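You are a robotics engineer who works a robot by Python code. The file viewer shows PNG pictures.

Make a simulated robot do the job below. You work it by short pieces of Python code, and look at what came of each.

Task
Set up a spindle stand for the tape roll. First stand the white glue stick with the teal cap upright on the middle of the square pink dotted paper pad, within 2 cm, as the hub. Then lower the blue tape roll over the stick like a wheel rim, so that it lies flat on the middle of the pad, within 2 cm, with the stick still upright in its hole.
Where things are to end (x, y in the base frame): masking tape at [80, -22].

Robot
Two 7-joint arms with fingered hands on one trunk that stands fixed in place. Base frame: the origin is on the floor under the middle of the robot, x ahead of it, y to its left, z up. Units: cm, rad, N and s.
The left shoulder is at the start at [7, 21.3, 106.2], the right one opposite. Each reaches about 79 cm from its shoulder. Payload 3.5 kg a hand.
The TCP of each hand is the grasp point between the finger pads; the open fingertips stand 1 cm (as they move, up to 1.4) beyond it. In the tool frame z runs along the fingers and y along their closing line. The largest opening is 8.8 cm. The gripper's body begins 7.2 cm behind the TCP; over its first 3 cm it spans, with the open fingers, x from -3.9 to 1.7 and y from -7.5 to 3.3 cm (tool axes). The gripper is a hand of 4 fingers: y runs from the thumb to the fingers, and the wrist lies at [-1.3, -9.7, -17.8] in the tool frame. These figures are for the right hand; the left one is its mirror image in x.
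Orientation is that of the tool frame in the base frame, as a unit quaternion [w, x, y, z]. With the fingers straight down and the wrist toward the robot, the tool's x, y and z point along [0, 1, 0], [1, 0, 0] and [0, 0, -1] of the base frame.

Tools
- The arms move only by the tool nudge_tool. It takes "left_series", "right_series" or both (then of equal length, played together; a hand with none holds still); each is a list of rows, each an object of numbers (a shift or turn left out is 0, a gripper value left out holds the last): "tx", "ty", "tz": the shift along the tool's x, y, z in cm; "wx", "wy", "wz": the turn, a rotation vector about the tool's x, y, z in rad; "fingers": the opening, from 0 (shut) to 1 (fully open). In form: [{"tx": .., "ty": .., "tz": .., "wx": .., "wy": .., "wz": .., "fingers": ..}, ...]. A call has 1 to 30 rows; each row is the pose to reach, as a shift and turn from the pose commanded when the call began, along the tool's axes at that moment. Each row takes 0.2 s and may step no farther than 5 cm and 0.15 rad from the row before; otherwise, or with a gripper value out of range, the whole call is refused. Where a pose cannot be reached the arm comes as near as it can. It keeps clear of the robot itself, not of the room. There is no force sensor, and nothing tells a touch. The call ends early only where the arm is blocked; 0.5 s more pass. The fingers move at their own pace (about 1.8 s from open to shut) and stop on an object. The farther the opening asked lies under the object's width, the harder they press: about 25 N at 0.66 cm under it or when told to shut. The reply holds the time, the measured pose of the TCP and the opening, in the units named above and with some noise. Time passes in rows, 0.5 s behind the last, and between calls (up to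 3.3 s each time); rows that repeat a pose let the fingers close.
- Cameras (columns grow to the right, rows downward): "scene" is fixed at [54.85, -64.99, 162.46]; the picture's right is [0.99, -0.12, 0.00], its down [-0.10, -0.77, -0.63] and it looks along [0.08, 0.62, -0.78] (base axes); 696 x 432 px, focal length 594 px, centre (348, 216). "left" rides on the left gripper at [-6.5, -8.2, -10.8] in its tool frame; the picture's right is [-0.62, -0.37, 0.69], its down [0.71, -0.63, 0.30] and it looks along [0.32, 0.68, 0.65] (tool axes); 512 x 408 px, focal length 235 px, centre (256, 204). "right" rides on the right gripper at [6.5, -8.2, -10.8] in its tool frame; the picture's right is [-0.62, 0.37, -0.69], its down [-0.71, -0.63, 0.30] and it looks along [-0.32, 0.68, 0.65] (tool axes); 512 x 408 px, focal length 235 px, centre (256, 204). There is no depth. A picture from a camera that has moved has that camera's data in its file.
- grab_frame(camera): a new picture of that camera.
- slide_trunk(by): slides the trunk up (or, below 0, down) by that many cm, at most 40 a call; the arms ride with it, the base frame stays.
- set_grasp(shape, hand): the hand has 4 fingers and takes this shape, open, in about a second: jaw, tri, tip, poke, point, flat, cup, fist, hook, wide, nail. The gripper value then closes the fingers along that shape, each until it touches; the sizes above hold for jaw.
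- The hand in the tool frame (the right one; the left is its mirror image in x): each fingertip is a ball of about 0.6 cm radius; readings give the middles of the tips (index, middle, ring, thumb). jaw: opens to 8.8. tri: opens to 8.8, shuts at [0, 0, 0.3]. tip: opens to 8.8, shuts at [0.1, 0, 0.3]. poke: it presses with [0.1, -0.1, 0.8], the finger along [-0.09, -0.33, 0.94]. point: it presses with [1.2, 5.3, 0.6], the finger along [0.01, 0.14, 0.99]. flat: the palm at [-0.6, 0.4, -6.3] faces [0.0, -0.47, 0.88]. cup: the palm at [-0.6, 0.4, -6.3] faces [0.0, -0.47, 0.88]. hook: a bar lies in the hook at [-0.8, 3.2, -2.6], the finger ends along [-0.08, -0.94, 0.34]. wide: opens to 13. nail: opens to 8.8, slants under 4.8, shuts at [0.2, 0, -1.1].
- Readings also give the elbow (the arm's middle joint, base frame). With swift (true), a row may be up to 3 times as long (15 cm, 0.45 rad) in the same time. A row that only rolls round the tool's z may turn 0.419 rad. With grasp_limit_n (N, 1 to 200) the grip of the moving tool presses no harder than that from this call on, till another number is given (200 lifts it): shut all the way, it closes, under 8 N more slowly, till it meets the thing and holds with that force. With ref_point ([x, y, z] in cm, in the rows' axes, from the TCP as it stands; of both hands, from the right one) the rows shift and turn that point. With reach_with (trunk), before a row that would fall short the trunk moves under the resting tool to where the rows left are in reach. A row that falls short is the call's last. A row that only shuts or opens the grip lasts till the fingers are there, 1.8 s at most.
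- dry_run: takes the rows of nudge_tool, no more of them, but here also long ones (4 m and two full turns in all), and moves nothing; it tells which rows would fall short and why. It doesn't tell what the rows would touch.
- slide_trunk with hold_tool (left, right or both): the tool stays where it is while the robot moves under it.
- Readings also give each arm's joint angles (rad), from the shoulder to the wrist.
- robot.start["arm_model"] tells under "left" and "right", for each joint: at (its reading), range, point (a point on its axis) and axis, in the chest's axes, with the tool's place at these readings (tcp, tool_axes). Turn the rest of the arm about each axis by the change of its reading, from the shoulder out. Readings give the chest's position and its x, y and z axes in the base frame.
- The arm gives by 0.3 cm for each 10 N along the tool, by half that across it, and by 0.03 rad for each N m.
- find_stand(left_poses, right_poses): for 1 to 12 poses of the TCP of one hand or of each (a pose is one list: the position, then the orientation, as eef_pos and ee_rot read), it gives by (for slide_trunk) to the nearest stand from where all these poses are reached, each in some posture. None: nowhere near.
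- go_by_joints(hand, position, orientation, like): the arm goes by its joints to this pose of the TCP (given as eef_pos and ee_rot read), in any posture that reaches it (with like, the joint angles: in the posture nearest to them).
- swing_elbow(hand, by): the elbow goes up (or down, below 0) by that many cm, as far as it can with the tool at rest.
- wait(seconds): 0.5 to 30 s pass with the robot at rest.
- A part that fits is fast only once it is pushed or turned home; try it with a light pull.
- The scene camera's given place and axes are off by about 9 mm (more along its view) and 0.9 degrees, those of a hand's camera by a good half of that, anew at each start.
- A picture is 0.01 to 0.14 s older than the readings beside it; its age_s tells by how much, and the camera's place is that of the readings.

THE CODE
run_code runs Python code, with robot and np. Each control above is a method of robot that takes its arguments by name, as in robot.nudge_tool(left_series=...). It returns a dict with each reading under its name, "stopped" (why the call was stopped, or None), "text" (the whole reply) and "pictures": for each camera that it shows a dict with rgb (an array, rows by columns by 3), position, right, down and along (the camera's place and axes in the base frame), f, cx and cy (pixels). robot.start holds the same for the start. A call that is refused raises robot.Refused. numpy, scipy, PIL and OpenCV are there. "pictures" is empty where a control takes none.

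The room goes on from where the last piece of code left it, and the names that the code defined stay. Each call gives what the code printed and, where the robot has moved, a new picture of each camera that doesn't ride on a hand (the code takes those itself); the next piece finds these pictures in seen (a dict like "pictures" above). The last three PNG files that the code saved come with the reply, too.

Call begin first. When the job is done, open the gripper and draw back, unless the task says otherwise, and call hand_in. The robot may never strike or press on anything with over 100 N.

Request:
begin()

```text
The code runs in /workdir/runs/start0.
time: 0.0
left_eef_pos: [56.42, 6.05, 107.28]
left_ee_rot: [0.0, 0.707, 0.708, -0.001]
left_finger_gap: 8.75
left_shape: jaw
left_fingertips: [[-0.48, 4.88, 0.23], [0.83, 5.03, 0.26], [2.25, 5.05, -0.02], [0.0, -5.02, 0.08]]
left_joint angles: [2.719, -0.01, 0.579, 1.529, 0.586, -0.538, -0.016]
left_elbow: [21.33, 19.45, 132.12]
right_eef_pos: [46.82, -31.25, 104.39]
right_ee_rot: [-0.001, 0.707, 0.707, 0.0]
right_finger_gap: 8.77
right_shape: jaw
right_fingertips: [[0.55, 4.94, 0.13], [-0.91, 5.0, 0.23], [-2.37, 4.96, -0.02], [-0.02, -5.03, 0.09]]
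right_joint angles: [2.911, -0.194, -0.691, 2.023, -0.67, -0.347, -0.108]
right_elbow: [15.7, -17.38, 134.17]
trunk travel left (down, up): [-62.5, 21.5]
chest position: [0.28, -0.04, 106.19]
chest axes: [[1.0, -0.0002, -0.0027], [0.0002, 1.0, 0.0006], [0.0027, -0.0006, 1.0]]
at 0 s; pictures: scene
```

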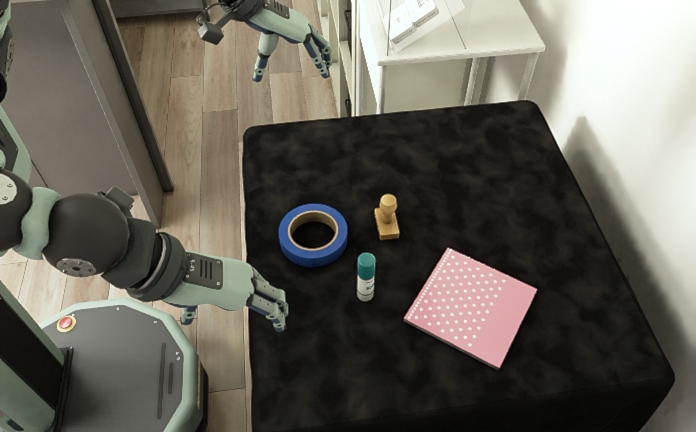

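```python
import numpy as np, json
from PIL import Image
print({k:v for k,v in robot.start.items() if k not in('pictures','text')})
def save(p,name,s=2,crop=None):
    im=Image.fromarray(p['rgb'])
    if crop: im=im.crop(crop)
    im=im.resize((int(im.width*s),int(im.height*s)),Image.LANCZOS); im.save(name)
P0={}
for c in ['scene','left','right']:
    r=robot.grab_frame(camera=c); P0[c]=r['pictures'][c]
    print(c,{k:v for k,v in P0[c].items() if k!='rgb'})
save(P0['scene'],'s.png',4,(260,170,560,390)); save(P0['left'],'l.png'); save(P0['right'],'r.png')
```

```text
{'stopped': None, 'time': 0.0, 'left_eef_pos': [56.42, 6.05, 107.28], 'left_ee_rot': [0.0, 0.707, 0.708, -0.001], 'left_finger_gap': 8.75, 'left_shape': 'jaw', 'left_fingertips': [[-0.48, 4.88, 0.23], [0.83, 5.03, 0.26], [2.25, 5.05, -0.02], [0.0, -5.02, 0.08]], 'left_joint angles': [2.719, -0.01, 0.579, 1.529, 0.586, -0.538, -0.016], 'left_elbow': [21.33, 19.45, 132.12], 'right_eef_pos': [46.82, -31.25, 104.39], 'right_ee_rot': [-0.001, 0.707, 0.707, 0.0], 'right_finger_gap': 8.77, 'right_shape': 'jaw', 'right_fingertips': [[0.55, 4.94, 0.13], [-0.91, 5.0, 0.23], [-2.37, 4.96, -0.02], [-0.02, -5.03, 0.09]], 'right_joint angles': [2.911, -0.194, -0.691, 2.023, -0.67, -0.347, -0.108], 'right_elbow': [15.7, -17.38, 134.17], 'trunk travel left (down, up)': [-62.5, 21.5], 'chest position': [0.28, -0.04, 106.19], 'chest axes': [[1.0, -0.0002, -0.0027], [0.0002, 1.0, 0.0006], [0.0027, -0.0006, 1.0]], 'arm_model': {'left': {'at': [2.71957, -0.00995, 0.57893, 1.52821, 0.58661, -0.53704, -0.01553], 'range': [[-1.15192, 2.96706], [-0.40143, 2.56563], [-2.56563, 2.56563], [0.03491, 2.51327], [-1.46608, 1.46608], [-2.00713, 2.00713], [-3.00197, 3.00197]], 'point': [[6.71, 14.6, 0.03], [6.71, 21.35, 0.02], [10.32, 21.26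, 8.11], [20.93, 19.49, 25.97], [39.28, 7.4, 21.87], [45.98, 7.46, 19.16], [49.31, 7.46, 14.78]], 'axis': [[0.0, -1.0, 0.0006], [-0.9134, 0.0002, 0.4072], [-0.4072, 0.0094, -0.9133], [0.5031, 0.8369, -0.2157], [0.3744, 0.0139, 0.9272], [0.0122, -0.9999, 0.01], [-0.6052, 0.0006, 0.7961]], 'slides': [False, False, False, False, False, False, False], 'tcp': [55.75, 6.19, 1.42], 'tool_axes': [[0.0002, 1.0, -0.0006], [1.0, -0.0001, 0.0042], [0.0042, -0.0006, -1.0]]}, 'right': {'at': [2.91191, -0.19321, -0.69185, 2.02353, -0.67073, -0.34662, -0.10804], 'range': [[-1.15192, 2.96706], [-0.40143, 2.56563], [-2.56563, 2.56563], [0.03491, 2.51327], [-1.46608, 1.46608], [-2.00713, 2.00713], [-3.00197, 3.00197]], 'point': [[6.71, -14.48, 0.04], [6.71, -21.23, 0.05], [8.67, -19.53, 8.51], [15.48, -17.36, 28.1], [30.4, -31.99, 20.19], [36.46, -32.26, 16.25], [39.79, -32.27, 11.87]], 'axis': [[0.0, -1.0, 0.0006], [0.9744, -0.0001, -0.225], [0.2208, 0.1926, 0.9561], [0.5883, 0.7556, -0.2881], [-0.5389, 0.1007, -0.8363], [-0.086, -0.9942, -0.0643], [0.6051, -0.0009, -0.7962]], 'slides': [False, False, False, False, False, False, False], 'tcp': [46.22, -31.02, -1.49], 'tool_axes': [[0.0002, 1.0, -0.001], [1.0, -0.0002, 0.0041], [0.0041, -0.001, -1.0]]}}}
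scene {'position': array([ 54.85, -64.99, 162.46]), 'right': array([ 0.9925, -0.1222,  0.    ]), 'down': array([-0.0953, -0.7738, -0.6262]), 'along': array([ 0.0765,  0.6215, -0.7797]), 'f': 593.5, 'cx': 348.0, 'cy': 216.0, 'age_s': 0.078}
left {'position': array([ 48.19,  -0.43, 118.01]), 'right': array([-0.3689, -0.6198, -0.6928]), 'down': array([-0.6313,  0.714 , -0.3027]), 'along': array([ 0.6822,  0.3257, -0.6546]), 'f': 234.6, 'cx': 256.0, 'cy': 204.0, 'age_s': 0.042}
right {'position': array([ 38.59, -24.68, 115.16]), 'right': array([ 0.3673, -0.6217,  0.6918]), 'down': array([-0.6308, -0.713 , -0.3058]), 'along': array([ 0.6835, -0.3241, -0.6541]), 'f': 234.6, 'cx': 256.0, 'cy': 204.0, 'age_s': 0.047}
at 0 s; pictures: s.png, l.png, r.png
```

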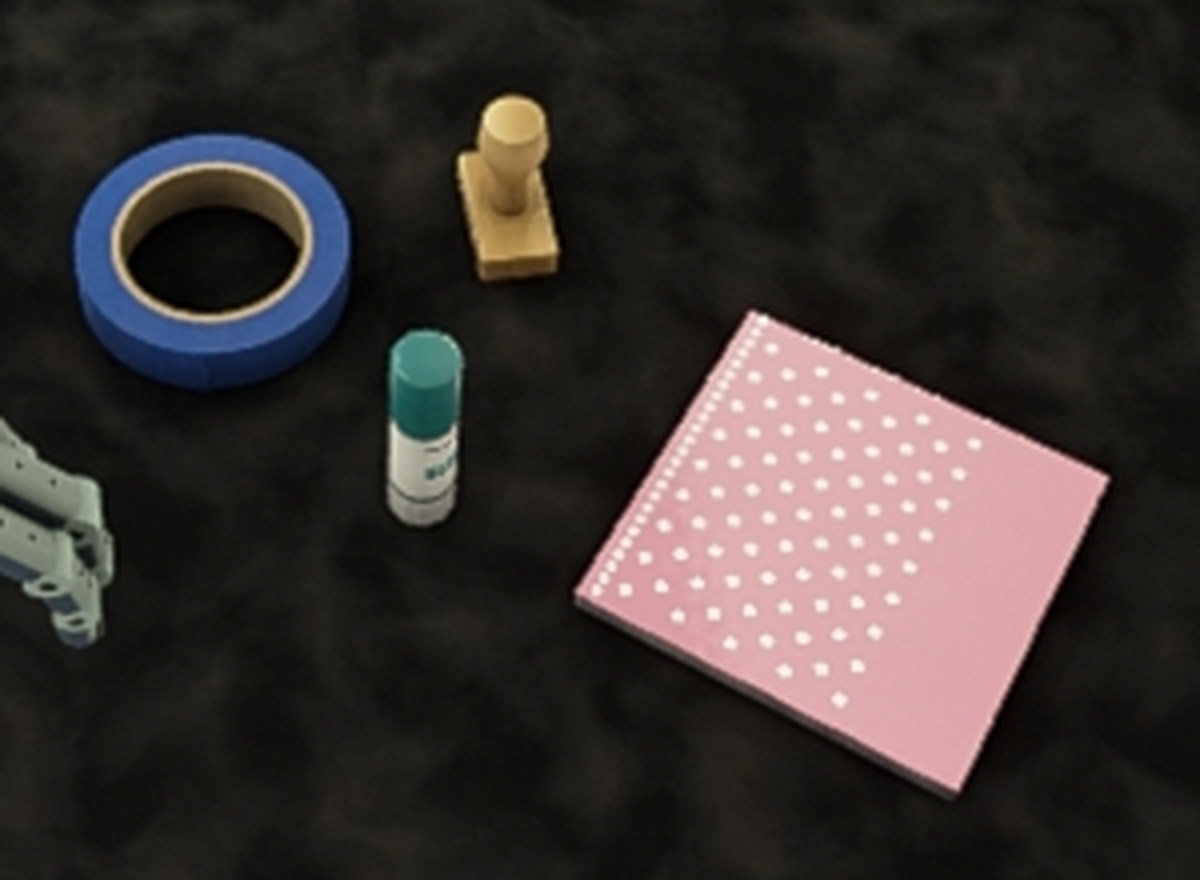

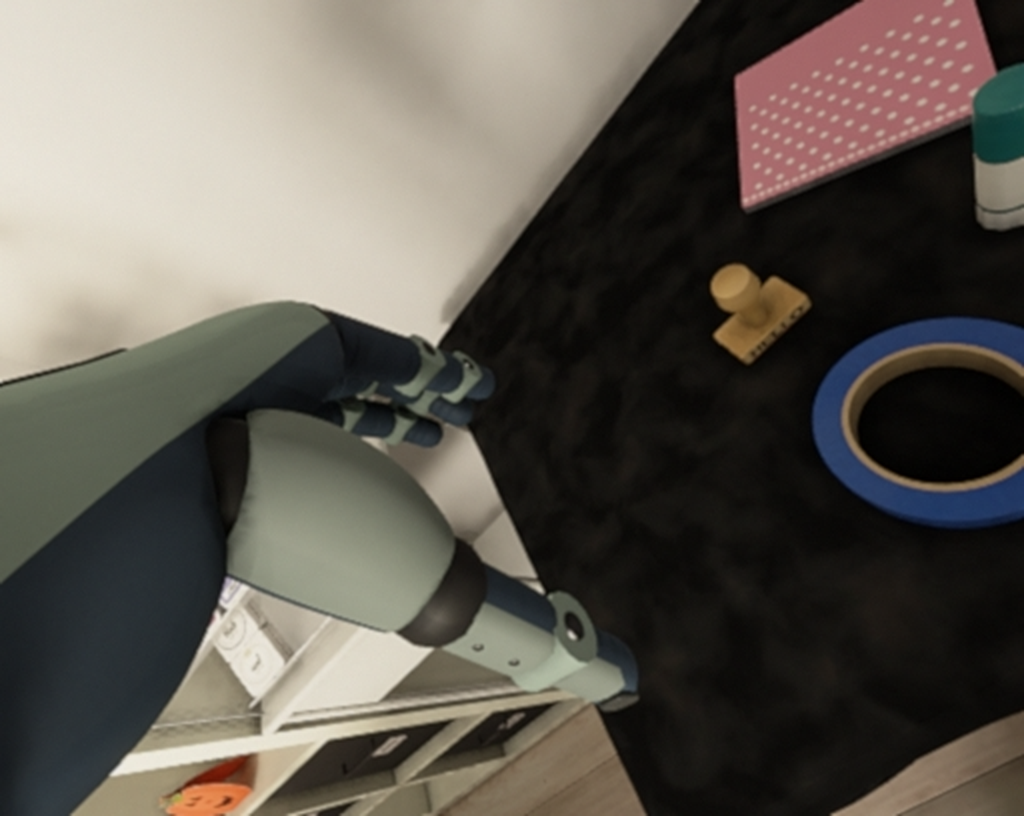

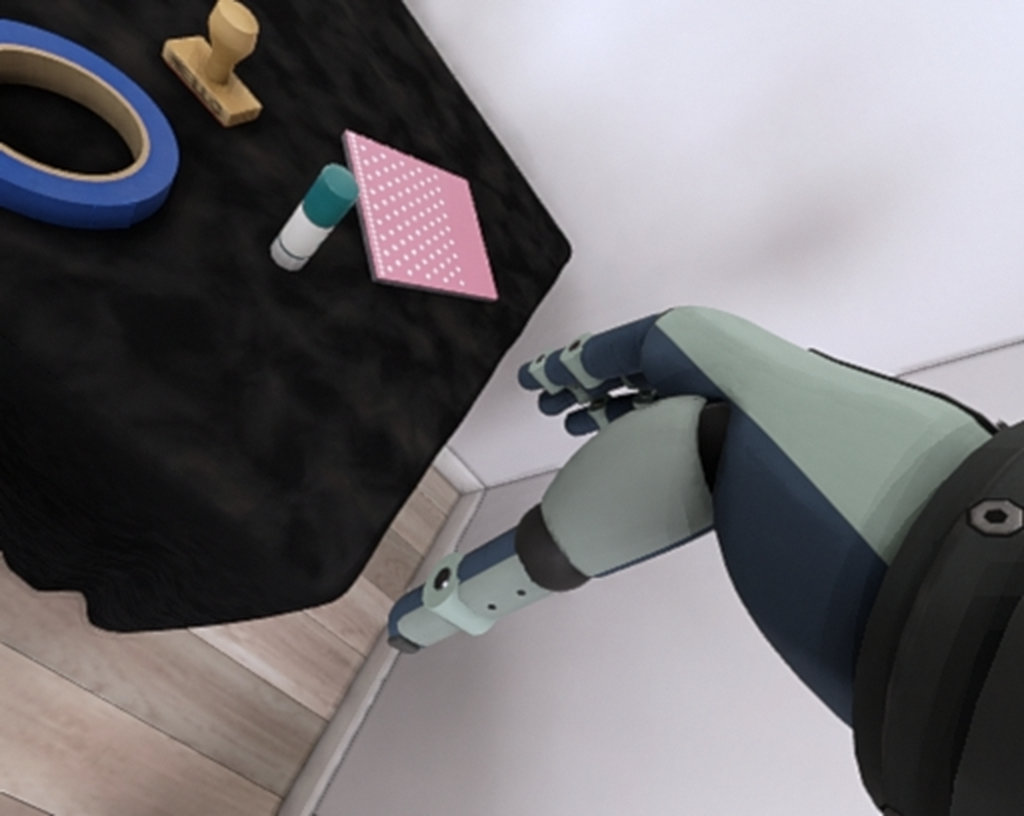

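```python
from scipy.spatial.transform import Rotation as Rot
def ray(p,u,v):
    d=p['along']+p['right']*(u-p['cx'])/p['f']+p['down']*(v-p['cy'])/p['f']
    return np.array(p['position'],float),d/np.linalg.norm(d)
def tri(rs):
    A=np.zeros((3,3));b=np.zeros(3)
    for o,d in rs:
        M=np.eye(3)-np.outer(d,d);A+=M;b+=M@o
    x=np.linalg.solve(A,b)
    return x.round(2),[round(float(np.linalg.norm(np.cross(x-o,d))),2) for o,d in rs]
def onz(p,u,v,z):
    o,d=ray(p,u,v);return o+d*(z-o[2])/d[2]
def proj(p,X):
    X=np.array(X,float)-p['position'];z=X@p['along']
    return np.stack([p['cx']+p['f']*(X@p['right'])/z,p['cy']+p['f']*(X@p['down'])/z],-1)
S=lambda u,v:ray(P0['scene'],260+u/4,170+v/4)
L=lambda u,v:ray(P0['left'],u/2,v/2)
R=lambda u,v:ray(P0['right'],u/2,v/2)
print('padA',tri([S(752,311),R(345,131),L(744,207)]))
print('padB',tri([S(1110,479),R(468,180),L(735,77)]))
print('padC',tri([S(958,792),R(497,296)]))
print('padD',tri([S(575,594),R(375,278)]))
print('stick top',tri([S(427,358),R(340,182),L(1008,92)]))
print('stamp top',tri([S(513,120),R(235,17),L(731,281)]))
print('tape',tri([S(213,242),L(953,417)]))
```

```text
padA (array([ 77.68, -11.38,  84.73]), [0.11, 0.13, 0.06])
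padB (array([ 89.41, -20.7 ,  84.74]), [0.19, 0.32, 0.16])
padC (array([ 80.6 , -31.87,  84.01]), [0.42, 0.42])
padD (array([ 68.51, -22.69,  84.16]), [0.28, 0.28])
stick top (array([ 63.39, -17.59,  92.94]), [0.14, 0.14, 0.01])
stamp top (array([68.76, -5.27, 90.67]), [0.13, 0.08, 0.18])
tape (array([56.25, -6.35, 85.93]), [0.15, 0.15])
at 0 s; pictures: none, as the robot has not moved
```

```python
ST=dict(robot.start)
def upd(r):
    for k,v in r.items():
        if k not in('pictures','text'): ST[k]=v
    return r
def q2R(q): return Rot.from_quat([q[1],q[2],q[3],q[0]]).as_matrix()
def R2q(M):
    q=Rot.from_matrix(M).as_quat(); return [float(q[3]),float(q[0]),float(q[1]),float(q[2])]
def pose(h): return np.array(ST[h+'_eef_pos'],float),q2R(ST[h+'_ee_rot'])
def side(psi,th):
    psi,th=np.radians([psi,th])
    z=np.array([np.cos(th)*np.cos(psi),np.cos(th)*np.sin(psi),-np.sin(th)]);y=np.array([np.sin(psi),-np.cos(psi),0])
    return np.stack([np.cross(y,z),y,z],1)
def top(psi,tilt):
    psi,t=np.radians([psi,tilt])
    f=np.array([np.cos(psi),np.sin(psi),0]);up=np.array([0,0,1.])
    y=f*np.cos(t)+up*np.sin(t);z=f*np.sin(t)-up*np.cos(t)
    return np.stack([np.cross(y,z),y,z],1)
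def mkrows(h,wps,step=2.5,astep=0.1,fingers=None):
    p0,R0=pose(h);rows=[];pp,Rp=p0,R0
    for p,M in wps:
        p=np.array(p,float); M=Rp if M is None else M
        rv=Rot.from_matrix(Rp.T@M).as_rotvec()
        n=max(1,int(np.ceil(max(np.linalg.norm(p-pp)/step,np.linalg.norm(rv)/astep))))
        for i in range(1,n+1):
            s=i/n;t=R0.T@(pp+(p-pp)*s-p0)
            w=Rot.from_matrix(R0.T@Rp@Rot.from_rotvec(rv*s).as_matrix()).as_rotvec()
            row=dict(zip(['tx','ty','tz','wx','wy','wz'],map(float,[*t,*w])))
            if fingers is not None: row['fingers']=float(fingers)
            rows.append(row)
        pp,Rp=p,M
    return rows
def show(h):
    print(h,ST[h+'_eef_pos'],ST[h+'_ee_rot'],'gap',ST[h+'_finger_gap'],'elbow',ST[h+'_elbow'],'q',ST[h+'_joint angles'],'stopped',ST.get('stopped'))
def move(h,wps,step=2.5,astep=0.1,fingers=None,**kw):
    rows=mkrows(h,wps,step,astep,fingers)
    r=upd(robot.nudge_tool(**{h+'_series':rows},**kw));show(h);return r
def dry(h,wps,step=5,astep=0.15):
    r=robot.dry_run(**{h+'_series':mkrows(h,wps,step,astep)});print(r['text']);return r
def grab(c):
    return robot.grab_frame(camera=c)['pictures'][c]
M=side(35,25)
dry('right',[([52,-26,101],M),([56,-22.8,94],M),([63.4,-17.6,90.5],M),([63.4,-17.6,95],M),([79.5,-22,95],M),([79.5,-22,91],M)],step=8,astep=0.3)
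M=top(0,18)
dry('right',[([51.6,-6.4,95],M),([51.6,-6.4,85],M),([51.6,-6.4,100],M),([75,-22,100],M),([75,-22,86],M)],step=8,astep=0.3)
```

```text
every row is in reach
right fingertips at the last pose, as now bent (base frame): [[82.5, -25.6, 91.5], [82.1, -26.0, 90.2], [81.4, -26.5, 89.0], [76.6, -17.7, 91.0]]
right hand would fall short: row 2, 3, 4, 5 (row 2: the arm would meet the robot's body; short by 1.2 cm and 0.017 rad; another posture of the arm reaches the last pose; with reach_with the robot looks for a place from which the rows are in reach)
right fingertips at the last pose, as now bent (base frame): [[79.6, -21.4, 87.4], [79.7, -22.8, 87.4], [79.6, -24.2, 87.6], [70.2, -21.9, 84.4]]
at 0 s; pictures: scene
```

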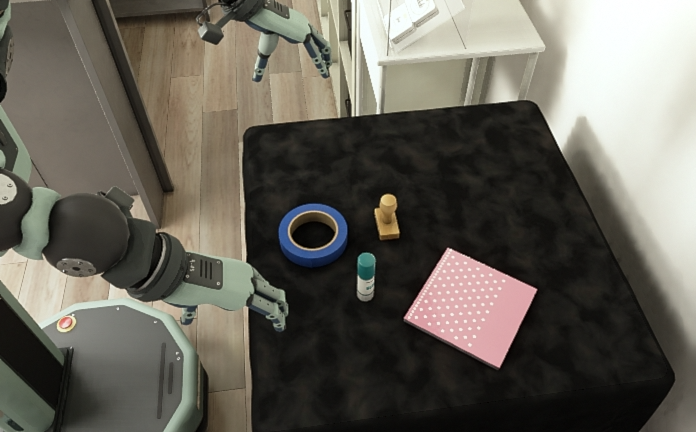

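```python
M=side(35,25)
move('right',[([52,-26,101],M)])
r=upd(robot.set_grasp(shape='tri',hand='right'));print(r['text'])
V=[P0['right']]
p=grab('right');V.append(p);save(p,'r.png')
```

```text
right [51.7, -25.77, 100.97] [-0.161, 0.804, 0.255, 0.513] gap 8.77 elbow [20.84, -18.77, 132.27] q [2.733, -0.133, -0.497, 2.424, -0.623, 0.813, 1.004] stopped None
time: 5.0
left_eef_pos: [56.4, 6.07, 107.27]
left_ee_rot: [-0.001, 0.707, 0.708, -0.001]
left_finger_gap: 8.75
left_shape: jaw
left_fingertips: [[-0.48, 4.88, 0.23], [0.83, 5.03, 0.26], [2.25, 5.05, -0.02], [0.0, -5.02, 0.08]]
left_joint angles: [2.721, -0.01, 0.579, 1.527, 0.586, -0.539, -0.016]
left_elbow: [21.33, 19.45, 132.12]
right_eef_pos: [51.72, -25.8, 101.0]
right_ee_rot: [-0.161, 0.804, 0.255, 0.513]
right_finger_gap: 8.61
right_shape: tri
right_fingertips: [[0.69, 4.94, 0.29], [-0.73, 5.05, 0.28], [-2.11, -0.6, -4.23], [-0.02, -5.03, 0.09]]
right_joint angles: [2.733, -0.131, -0.499, 2.424, -0.623, 0.812, 1.004]
right_elbow: [20.84, -18.77, 132.27]
trunk travel left (down, up): [-62.5, 21.5]
chest position: [0.28, -0.03, 106.15]
chest axes: [[1.0, 0.0, -0.0028], [0.0, 1.0, 0.0005], [0.0028, -0.0005, 1.0]]
at 5 s; pictures: scene, r.png
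```

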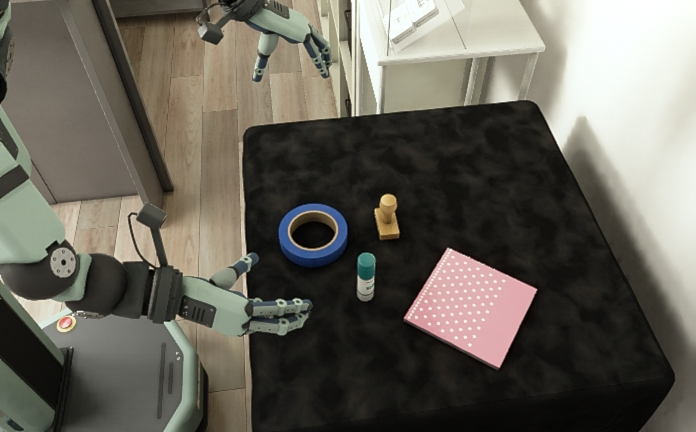

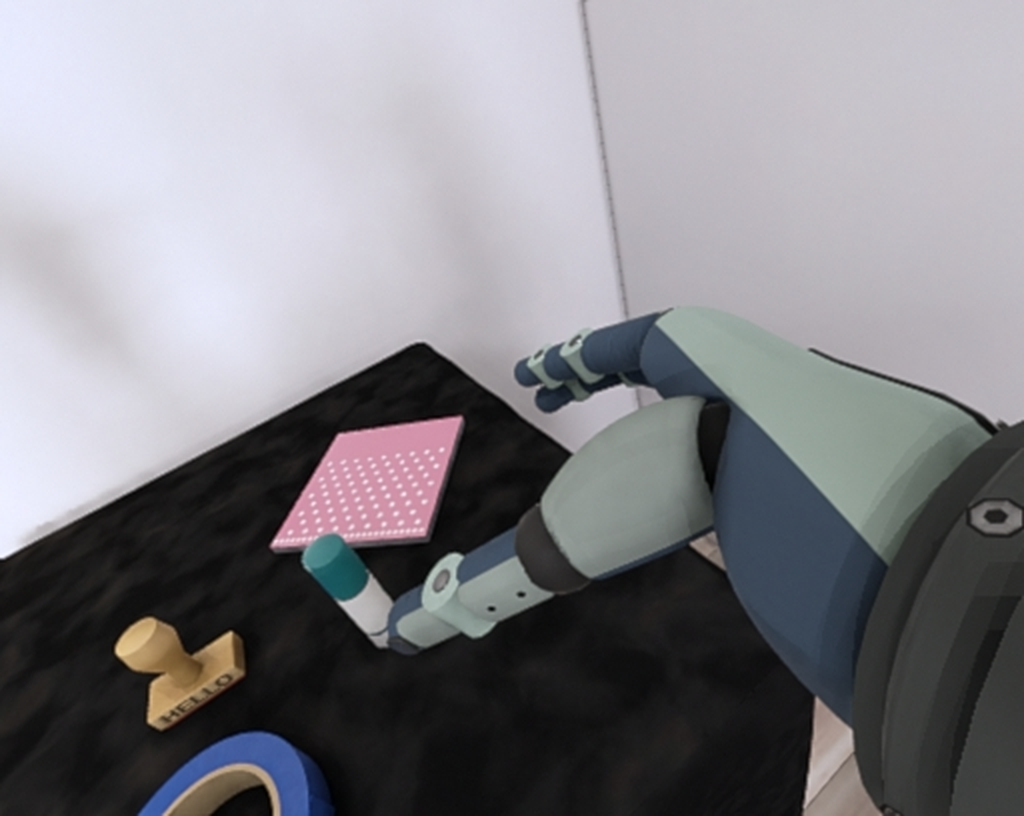

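```python
views=[('scene',P0['scene']),('left',P0['left']),('right',P0['right']),('right',p)]
move('left',[([62,14,103],top(-40,10))])
pl=grab('left');views.append(('left',pl));save(pl,'l.png')
M=side(35,25)
move('right',[([57.5,-21.7,96],M)])
p=grab('right');views.append(('right',p));save(p,'r.png')
```

```text
left [61.92, 14.08, 103.03] [0.079, 0.903, 0.42, 0.041] gap 8.75 elbow [25.59, 31.54, 127.03] q [2.513, 0.387, 0.403, 1.475, 0.012, -0.482, -0.773] stopped None
right [57.72, -21.85, 96.1] [-0.16, 0.805, 0.252, 0.513] gap 8.61 elbow [25.61, -17.14, 128.57] q [2.541, -0.159, -0.18, 2.217, -0.082, 0.885, 1.459] stopped None
at 10 s; pictures: scene, l.png, r.png
```

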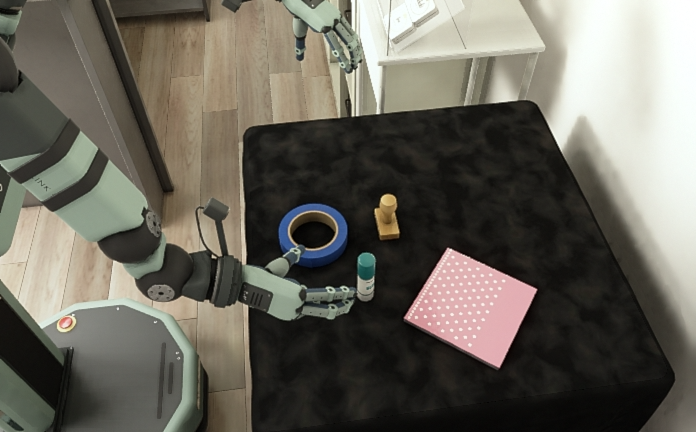

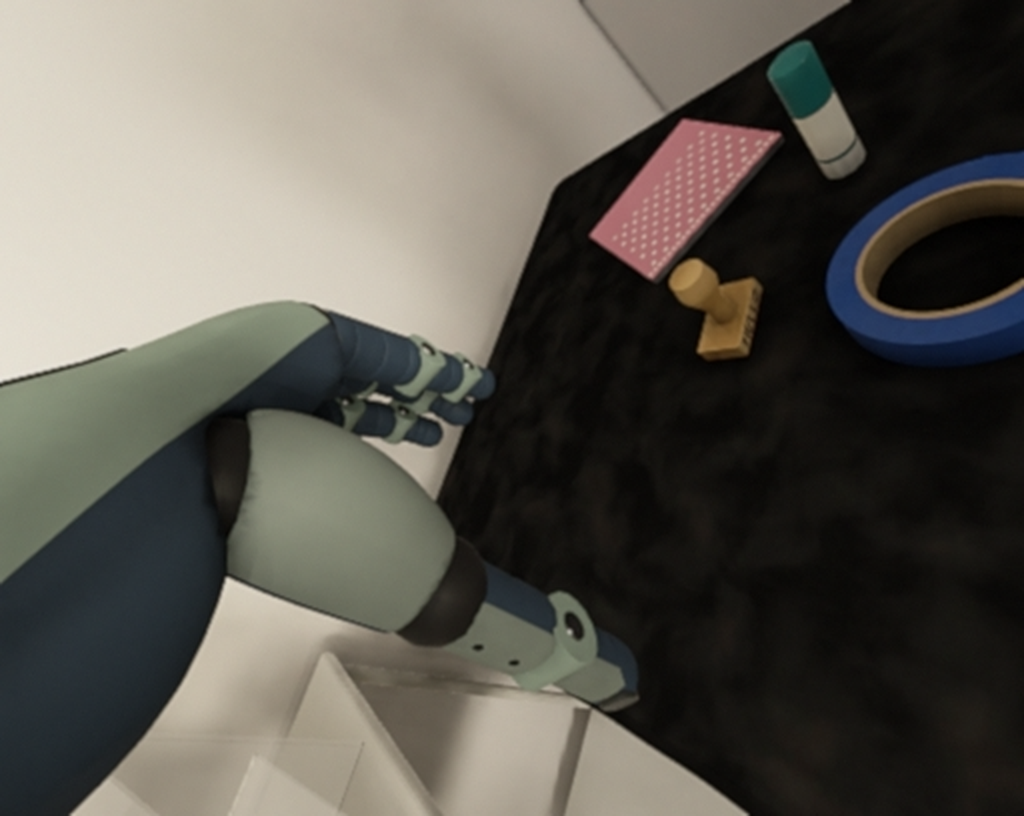

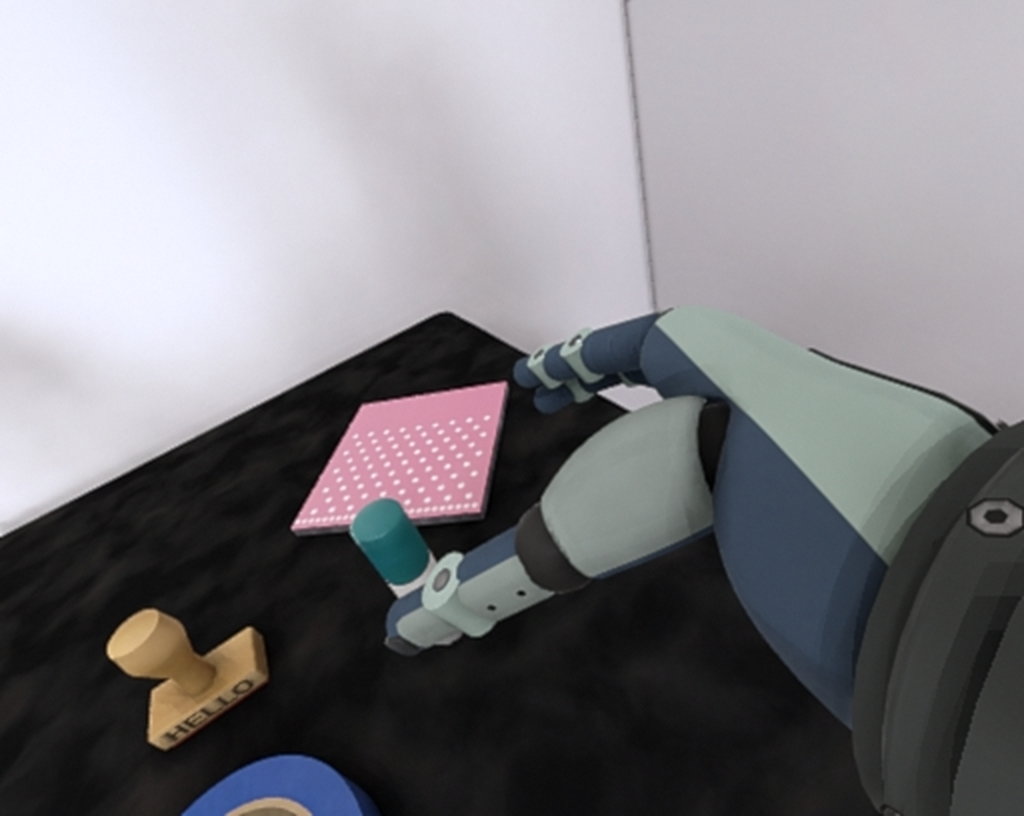

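```python
from scipy.optimize import least_squares
def sc(u,v): return (260+u/4,170+v/4)
def h2(u,v): return (u/2,v/2)
obs={'A':{0:sc(752,311),1:h2(744,207),2:h2(345,131),3:h2(271,547),4:h2(652,279),5:h2(291,529)},
'B':{0:sc(1110,479),1:h2(735,77),2:h2(468,180),3:h2(339,433),4:h2(590,235),5:h2(363,404)},
'C':{0:sc(958,792),2:h2(497,296),3:h2(464,416),4:h2(683,119),5:h2(507,381)},
'D':{0:sc(575,594),2:h2(375,278),3:h2(428,537),4:h2(781,133),5:h2(482,513)},
'stick':{0:sc(427,358),2:h2(340,182),3:h2(324,552),4:h2(790,61),5:h2(376,521)},
'stamp':{0:sc(513,120),1:h2(731,281),2:h2(235,17),3:h2(136,638),4:h2(686,277),5:h2(133,633)}}
def corr(p,c):
    Rc=np.stack([p['right'],p['down'],p['along']],1)
    q=dict(p);q['position']=p['position']+Rc@c[:3];R2=Rc@Rot.from_rotvec(c[3:6]).as_matrix()
    q['right'],q['down'],q['along']=R2.T;return q
cams=['scene','left','right']
def tipsW(h,st=None):
    st=st or ST;return np.array(st[h+'_eef_pos'])+np.array(st[h+'_fingertips'])@q2R(st[h+'_ee_rot']).T
print('pred tips right',proj(p,tipsW('right'))*2); print('pred tips left',proj(pl,tipsW('left'))*2)
print('pred scene',proj(seen['scene'],tipsW('right')),proj(seen['scene'],tipsW('left')))
names=list(obs)
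X0=np.array([tri([ray(views[i][1],*uv) for i,uv in obs[n].items()])[0] for n in names])
def res(x):
    C=dict(zip(cams,x[:18].reshape(3,6)));X=x[18:].reshape(-1,3);r=[]
    for n,Xi in zip(names,X):
        for i,uv in obs[n].items(): r+=list((proj(corr(views[i][1],C[views[i][0]]),Xi)-uv)/0.7)
    for c in cams:
        s=(0.6,0.01) if c=='scene' else (0.3,0.006)
        r+=list(C[c][:3]/s[0])+list(C[c][3:]/s[1])
    r+=list((X[:4,2]-X[:4,2].mean())/0.03)
    return np.array(r)
s=least_squares(res,np.r_[np.zeros(18),X0.ravel()])
CAL=dict(zip(cams,s.x[:18].reshape(3,6)));XX=dict(zip(names,s.x[18:].reshape(-1,3)))
np.set_printoptions(precision=3,suppress=True)
print(CAL);print(XX);print('rms',np.sqrt(np.mean(s.fun**2)),np.abs(s.fun).max())
print('pad mid',np.mean([XX[k] for k in 'ABCD'],0),[np.linalg.norm(XX[a]-XX[b]) for a,b in ['AB','BC','CD','DA']])
print('pred tips right',proj(corr(p,CAL['right']),tipsW('right'))*2); print('pred tips left',proj(corr(pl,CAL['left']),tipsW('left'))*2)
from PIL import ImageDraw
def overlay(p,pts,name,s=4,crop=None,lines=()):
    im=Image.fromarray(p['rgb']);crop=crop or (0,0,im.width,im.height);im=im.crop(crop);im=im.resize((int(im.width*s),int(im.height*s)),Image.LANCZOS)
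    d=ImageDraw.Draw(im)
    for X in pts:
        u,v=(proj(p,X)-crop[:2])*s;d.ellipse([u-3,v-3,u+3,v+3],outline=(255,0,0),width=2)
    for Ln in lines:
        uv=(proj(p,Ln)-np.array(crop[:2]))*s;d.line([tuple(a) for a in uv],fill=(255,255,0),width=1)
    im.save(name)
overlay(corr(p,CAL['right']),list(tipsW('right'))+list(XX.values()),'r.png',5,(130,160,330,350))
overlay(corr(seen['scene'],CAL['scene']),list(tipsW('right'))+list(XX.values()),'s.png',6,(240,190,420,340))
```

```text
pred tips right [[532.16018986 390.8161562 ]
 [554.75816769 414.99104806]
 [660.29659185 534.37860585]
 [416.81991586 654.64699864]]
pred tips left [[487.89703967 395.44964639]
 [467.20423017 417.26791785]
 [440.97126229 439.87621819]
 [607.48164085 659.24509901]]
pred scene [[357.95248883 295.08301775]
 [354.93013405 303.49794562]
 [297.70038205 294.68518984]
 [306.20674493 252.35503353]] [[355.18427894  72.68027102]
 [360.45923486  68.65042246]
 [365.0979429   62.47317294]
 [307.18798609  58.68577877]]
{'scene': array([-0.226,  0.208, -0.14 , -0.002,  0.01 ,  0.007]), 'left': array([ 0.006,  0.094,  0.294, -0.009,  0.001, -0.002]), 'right': array([ 0.336,  0.415, -0.436, -0.013, -0.004, -0.001])}
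{'A': array([ 78.652, -11.357,  83.39 ]), 'B': array([ 90.572, -20.973,  83.395]), 'C': array([ 80.875, -32.73 ,  83.395]), 'D': array([ 68.892, -23.164,  83.382]), 'stick': array([ 63.848, -17.764,  92.013]), 'stamp': array([69.609, -5.02 , 89.447])}
rms 0.6499909451275999 2.2004813378809063
pad mid [ 79.748 -22.056  83.391] [np.float64(15.315244228236242), np.float64(15.238977748824917), np.float64(15.333124245605733), np.float64(15.318763531721329)]
pred tips right [[525.245 374.56 ]
 [547.549 398.516]
 [644.308 508.406]
 [409.468 621.405]]
pred tips left [[486.689 388.706]
 [465.639 410.918]
 [438.977 433.854]
 [608.082 656.959]]
at 10 s; pictures: r.png, s.png
```

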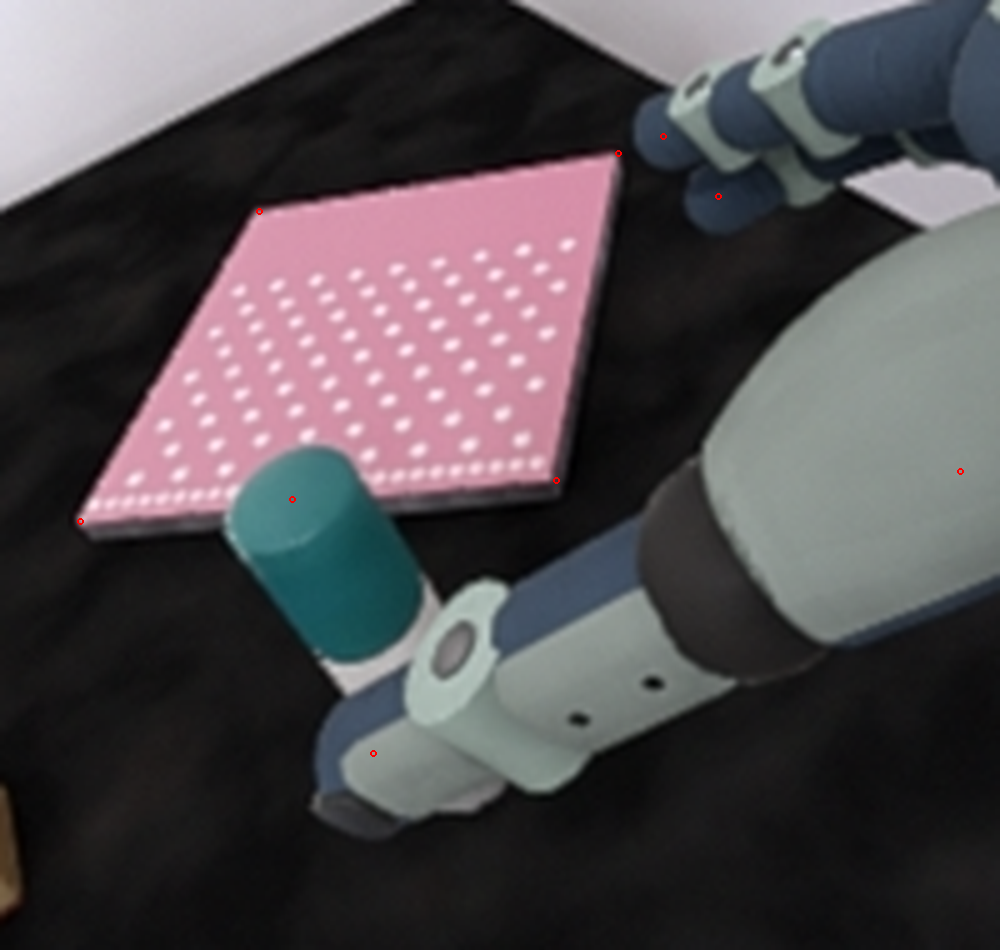

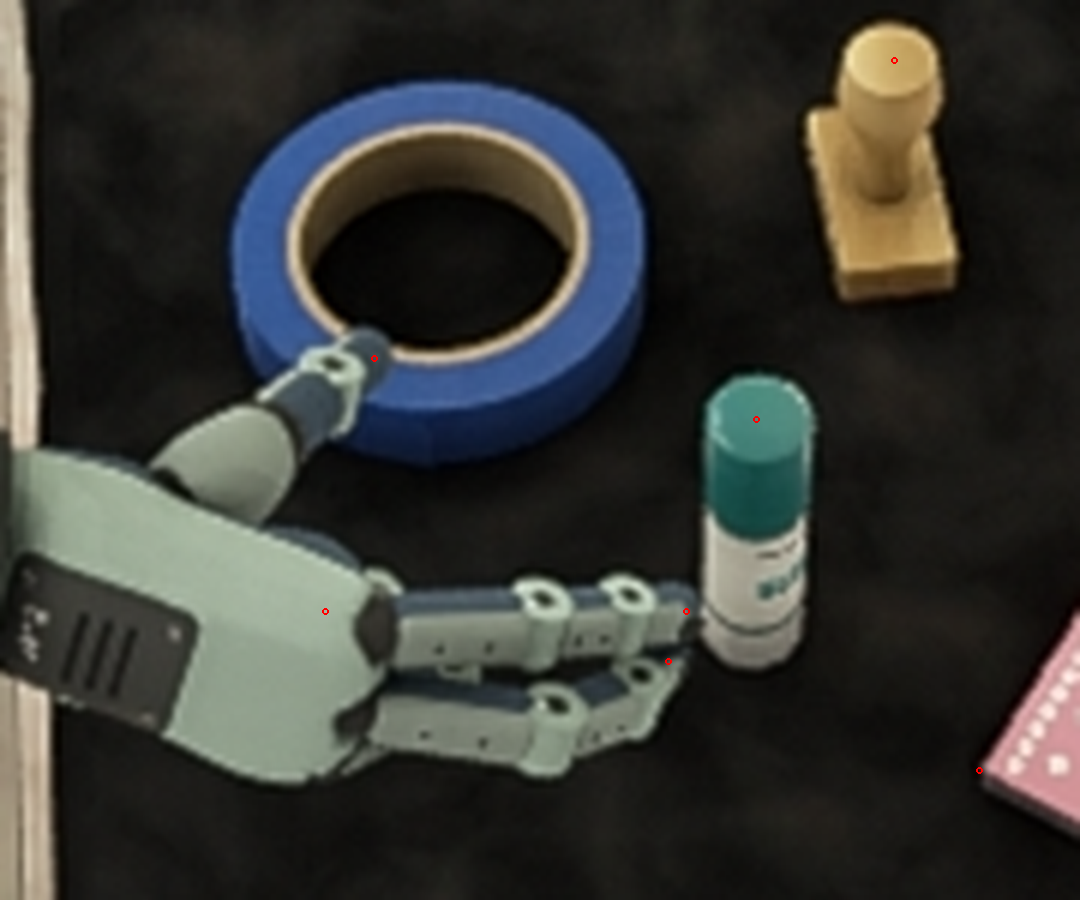

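```python
import cv2
def circ(c,r,z,n=72):
    a=np.linspace(0,2*np.pi,n+1);return np.stack([c[0]+r*np.cos(a),c[1]+r*np.sin(a),np.full(n+1,z)],1)
def cv(i): return corr(views[i][1],CAL[views[i][0]])
def contour(mask,big=0):
    cs,h=cv2.findContours(mask.astype(np.uint8),cv2.RETR_CCOMP,cv2.CHAIN_APPROX_NONE)
    cs=sorted(cs,key=cv2.contourArea,reverse=True);return cs[big][:,0,:].astype(float)
def bluemask(p,s=4):
    im=cv2.resize(p['rgb'],None,fx=s,fy=s,interpolation=cv2.INTER_CUBIC).astype(float)
    b=im[...,2]-im[...,0];return b
from scipy.spatial import ConvexHull
def dpoly(P,poly):
    a=poly[:-1];b=poly[1:];ab=b-a
    t=np.clip(((P[:,None]-a)*ab).sum(-1)/(ab*ab).sum(-1).clip(1e-9),0,1)
    return np.linalg.norm(P[:,None]-(a+t[...,None]*ab),axis=-1).min(1)
def hull(uv):
    h=ConvexHull(uv).vertices;return uv[np.r_[h,h[0]]]
data=[]
for i in [0,1,2,4]:
    b=bluemask(views[i][1]);m=b>22
    n,lab,st,_=cv2.connectedComponentsWithStats(m.astype(np.uint8))
    u,v=(proj(cv(i),[56.3+4.7,-6.3,85])*4).astype(int);m=lab==lab[v,u]
    cs,_=cv2.findContours(m.astype(np.uint8),cv2.RETR_LIST,cv2.CHAIN_APPROX_NONE)
    P=(np.concatenate([c[:,0,:] for c in cs if len(c)>100])+.5)/4
    H,W=views[i][1]['rgb'].shape[:2];P=P[(P[:,0]>2)&(P[:,0]<W-2)&(P[:,1]>2)&(P[:,1]<H-2)][::12];data.append((i,P))
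def rt(x):
    c=x[:2];ro,ri,zt,zb=x[2:];r=[]
    for i,P in data:
        q=cv(i);o=hull(proj(q,np.r_[circ(c,ro,zt),circ(c,ro,zb)]));inn=proj(q,circ(c,ri,zt))
        r+=list(np.minimum(dpoly(P,o),dpoly(P,inn)))
    return np.array(r)
t=least_squares(rt,[56.4,-6.3,5.6,4.1,85.1,82.7],loss='soft_l1',f_scale=0.5);print(t.x,np.median(t.fun))
TP=t.x
ls=[circ(TP,TP[2],TP[4]),circ(TP,TP[2],TP[5]),circ(TP,TP[3],TP[4]),circ(TP,3.8,TP[4]),circ(TP,3.8,TP[5]),circ(XX['stick'],1.3,92.0),circ(XX['stick'],1.25,82.65)]
ls+=[np.array([[*XX[k][:2],z] for k in 'ABCDA']) for z in (83.39,82.65)]
overlay(cv(0),[],'s.png',5,(270,190,545,375),ls)
overlay(cv(2),[],'r.png',5,(0,0,260,160),ls)
overlay(cv(4),[],'l.png',5,(280,10,512,195),ls)
```

```text
[115.168 -15.019  59.276  50.71   75.793 110.39 ] 15.554867446161067
at 10 s; pictures: s.png, r.png, l.png
```

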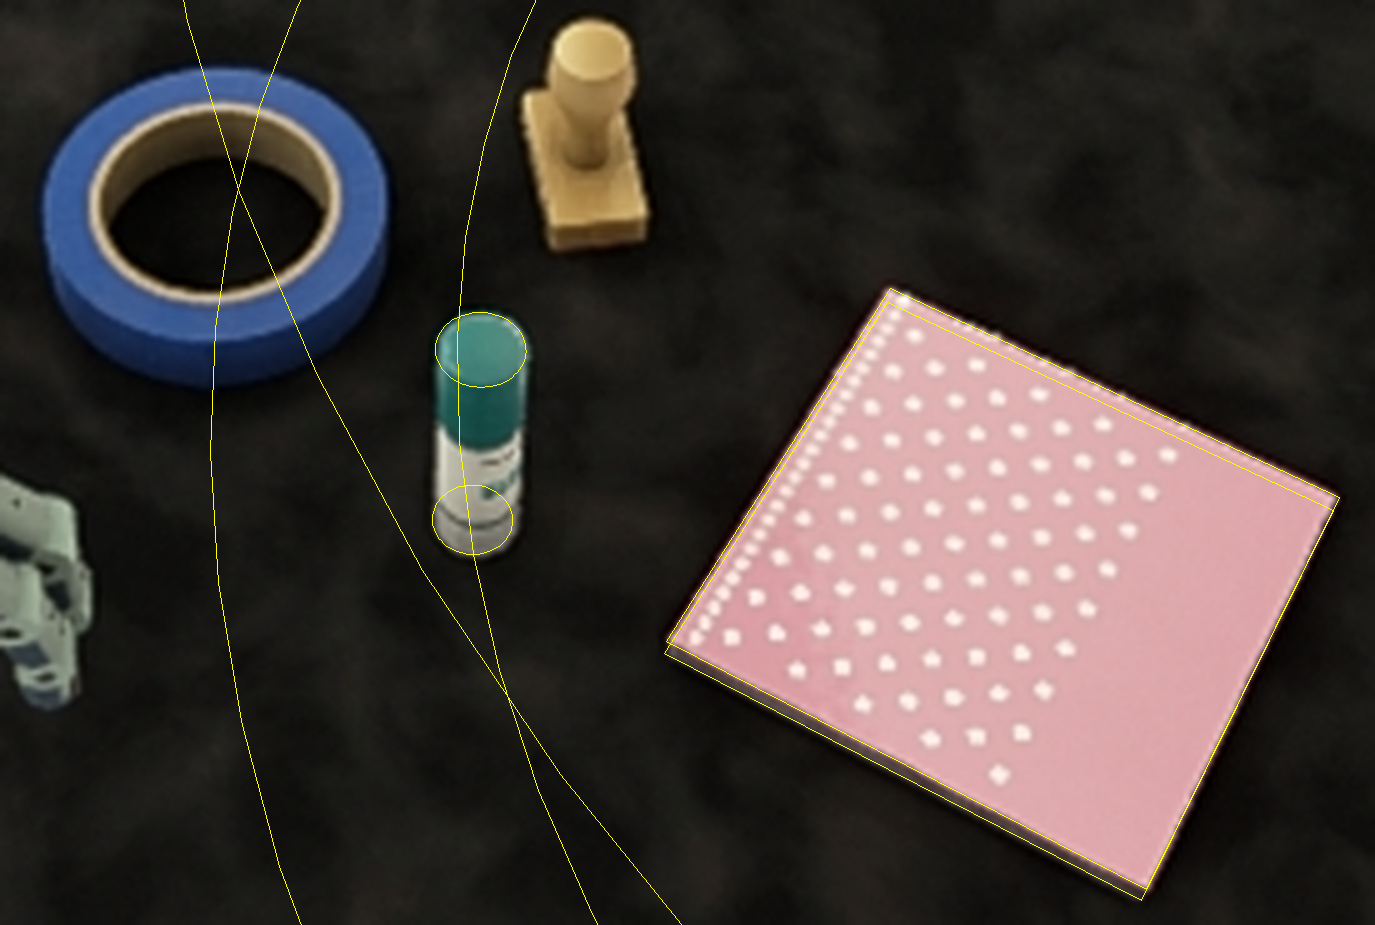

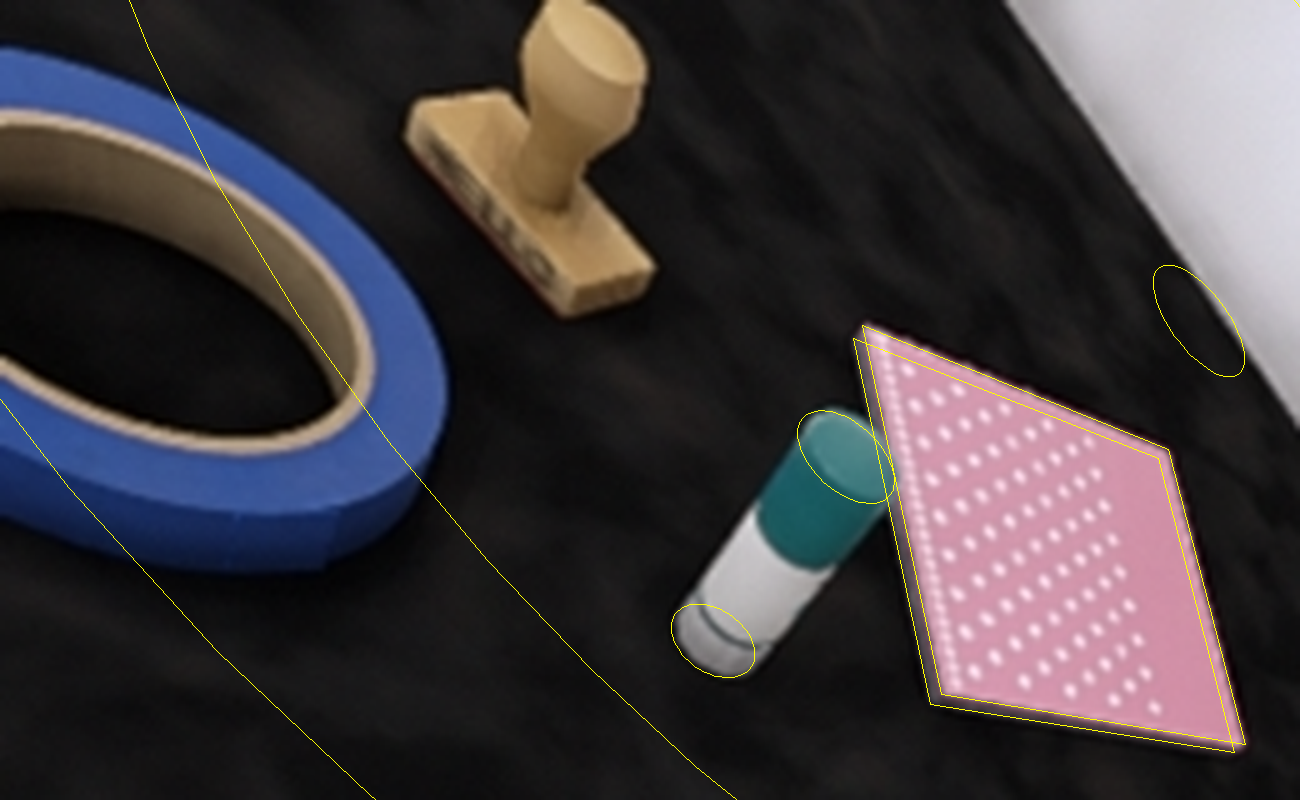

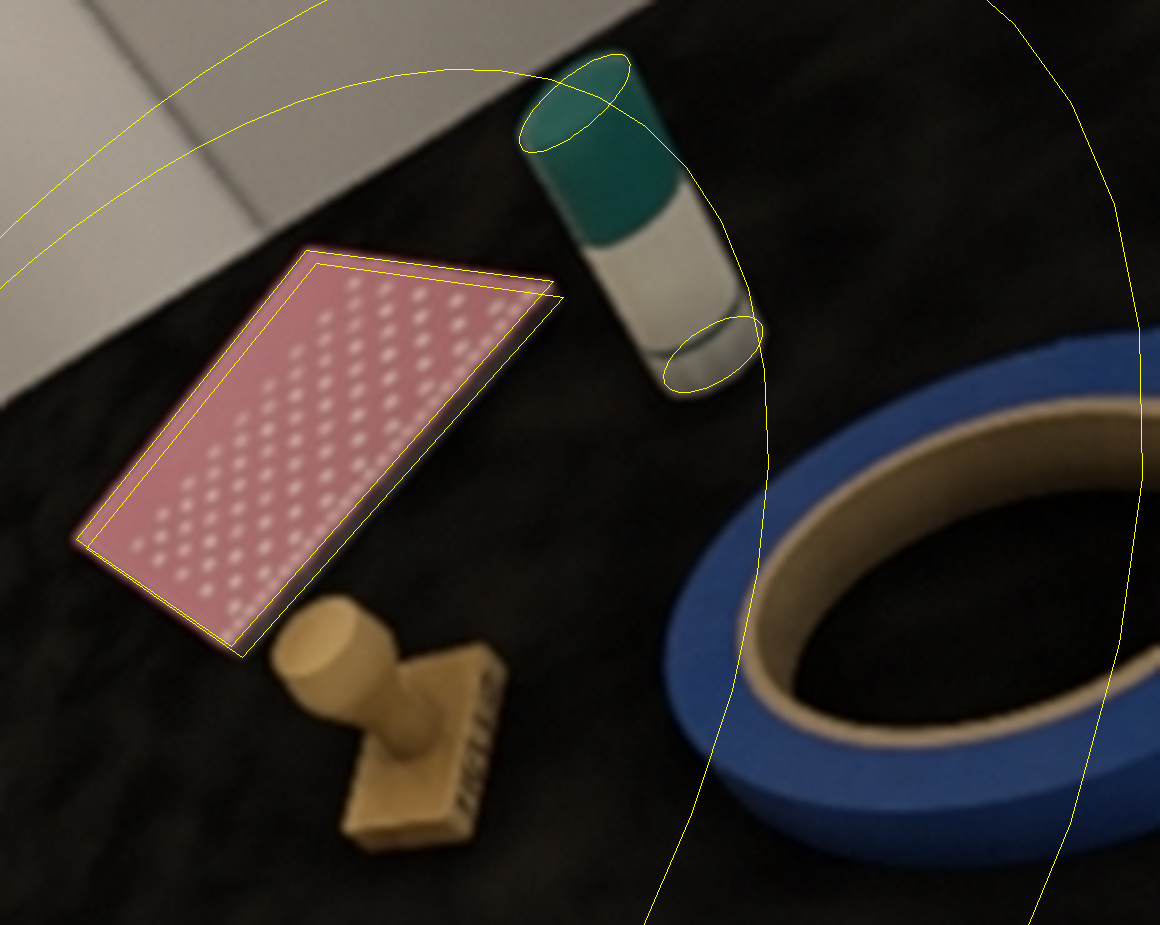

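```python
def cg(c):
    p=grab(c);return corr(p,CAL[c])
M=side(35,20);f=np.array([np.cos(np.radians(35)),np.sin(np.radians(35)),0])
SP=np.array([63.87,-17.78,87.5]);G=SP-0.1*f
move('right',[(G-6*f+[0,0,3],M),(G-4*f,M)],step=1.5)
move('right',[(G,M)],step=0.8)
move('right',[(G,M)],fingers=0.55)
print(ST['right_fingertips'])
ls=[circ(SP,1.33,92.0),circ(SP,1.33,82.65),circ(SP,1.33,87.5)]
p=cg('right');overlay(p,list(tipsW('right')),'r.png',4,(130,130,380,380),ls)
ps=cg('scene');overlay(ps,list(tipsW('right')),'s.png',6,(260,200,440,350),ls)
pl=cg('left');overlay(pl,list(tipsW('right')),'l.png',5,(300,0,512,170),ls)
```

```text
right [60.43, -20.02, 87.56] [-0.173, 0.783, 0.244, 0.546] gap 8.61 elbow [32.74, -19.71, 120.76] q [2.189, -0.047, -0.003, 2.018, 0.208, 1.112, 1.602] stopped None
right [63.88, -17.93, 87.27] [-0.174, 0.78, 0.249, 0.547] gap 8.61 elbow [33.1, -19.84, 119.62] q [2.142, -0.049, 0.065, 1.874, 0.265, 1.021, 1.592] stopped None
right [63.66, -17.81, 87.51] [-0.172, 0.781, 0.244, 0.548] gap 6.7 elbow [33.57, -19.7, 119.75] q [2.149, -0.037, 0.094, 1.885, 0.311, 1.019, 1.606] stopped None
[[0.7, 3.61, 0.4], [-0.69, 3.97, 0.29], [-2.11, -0.52, -4.56], [0.03, -3.98, 0.4]]
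at 14 s; pictures: scene, r.png, s.png, l.png
```

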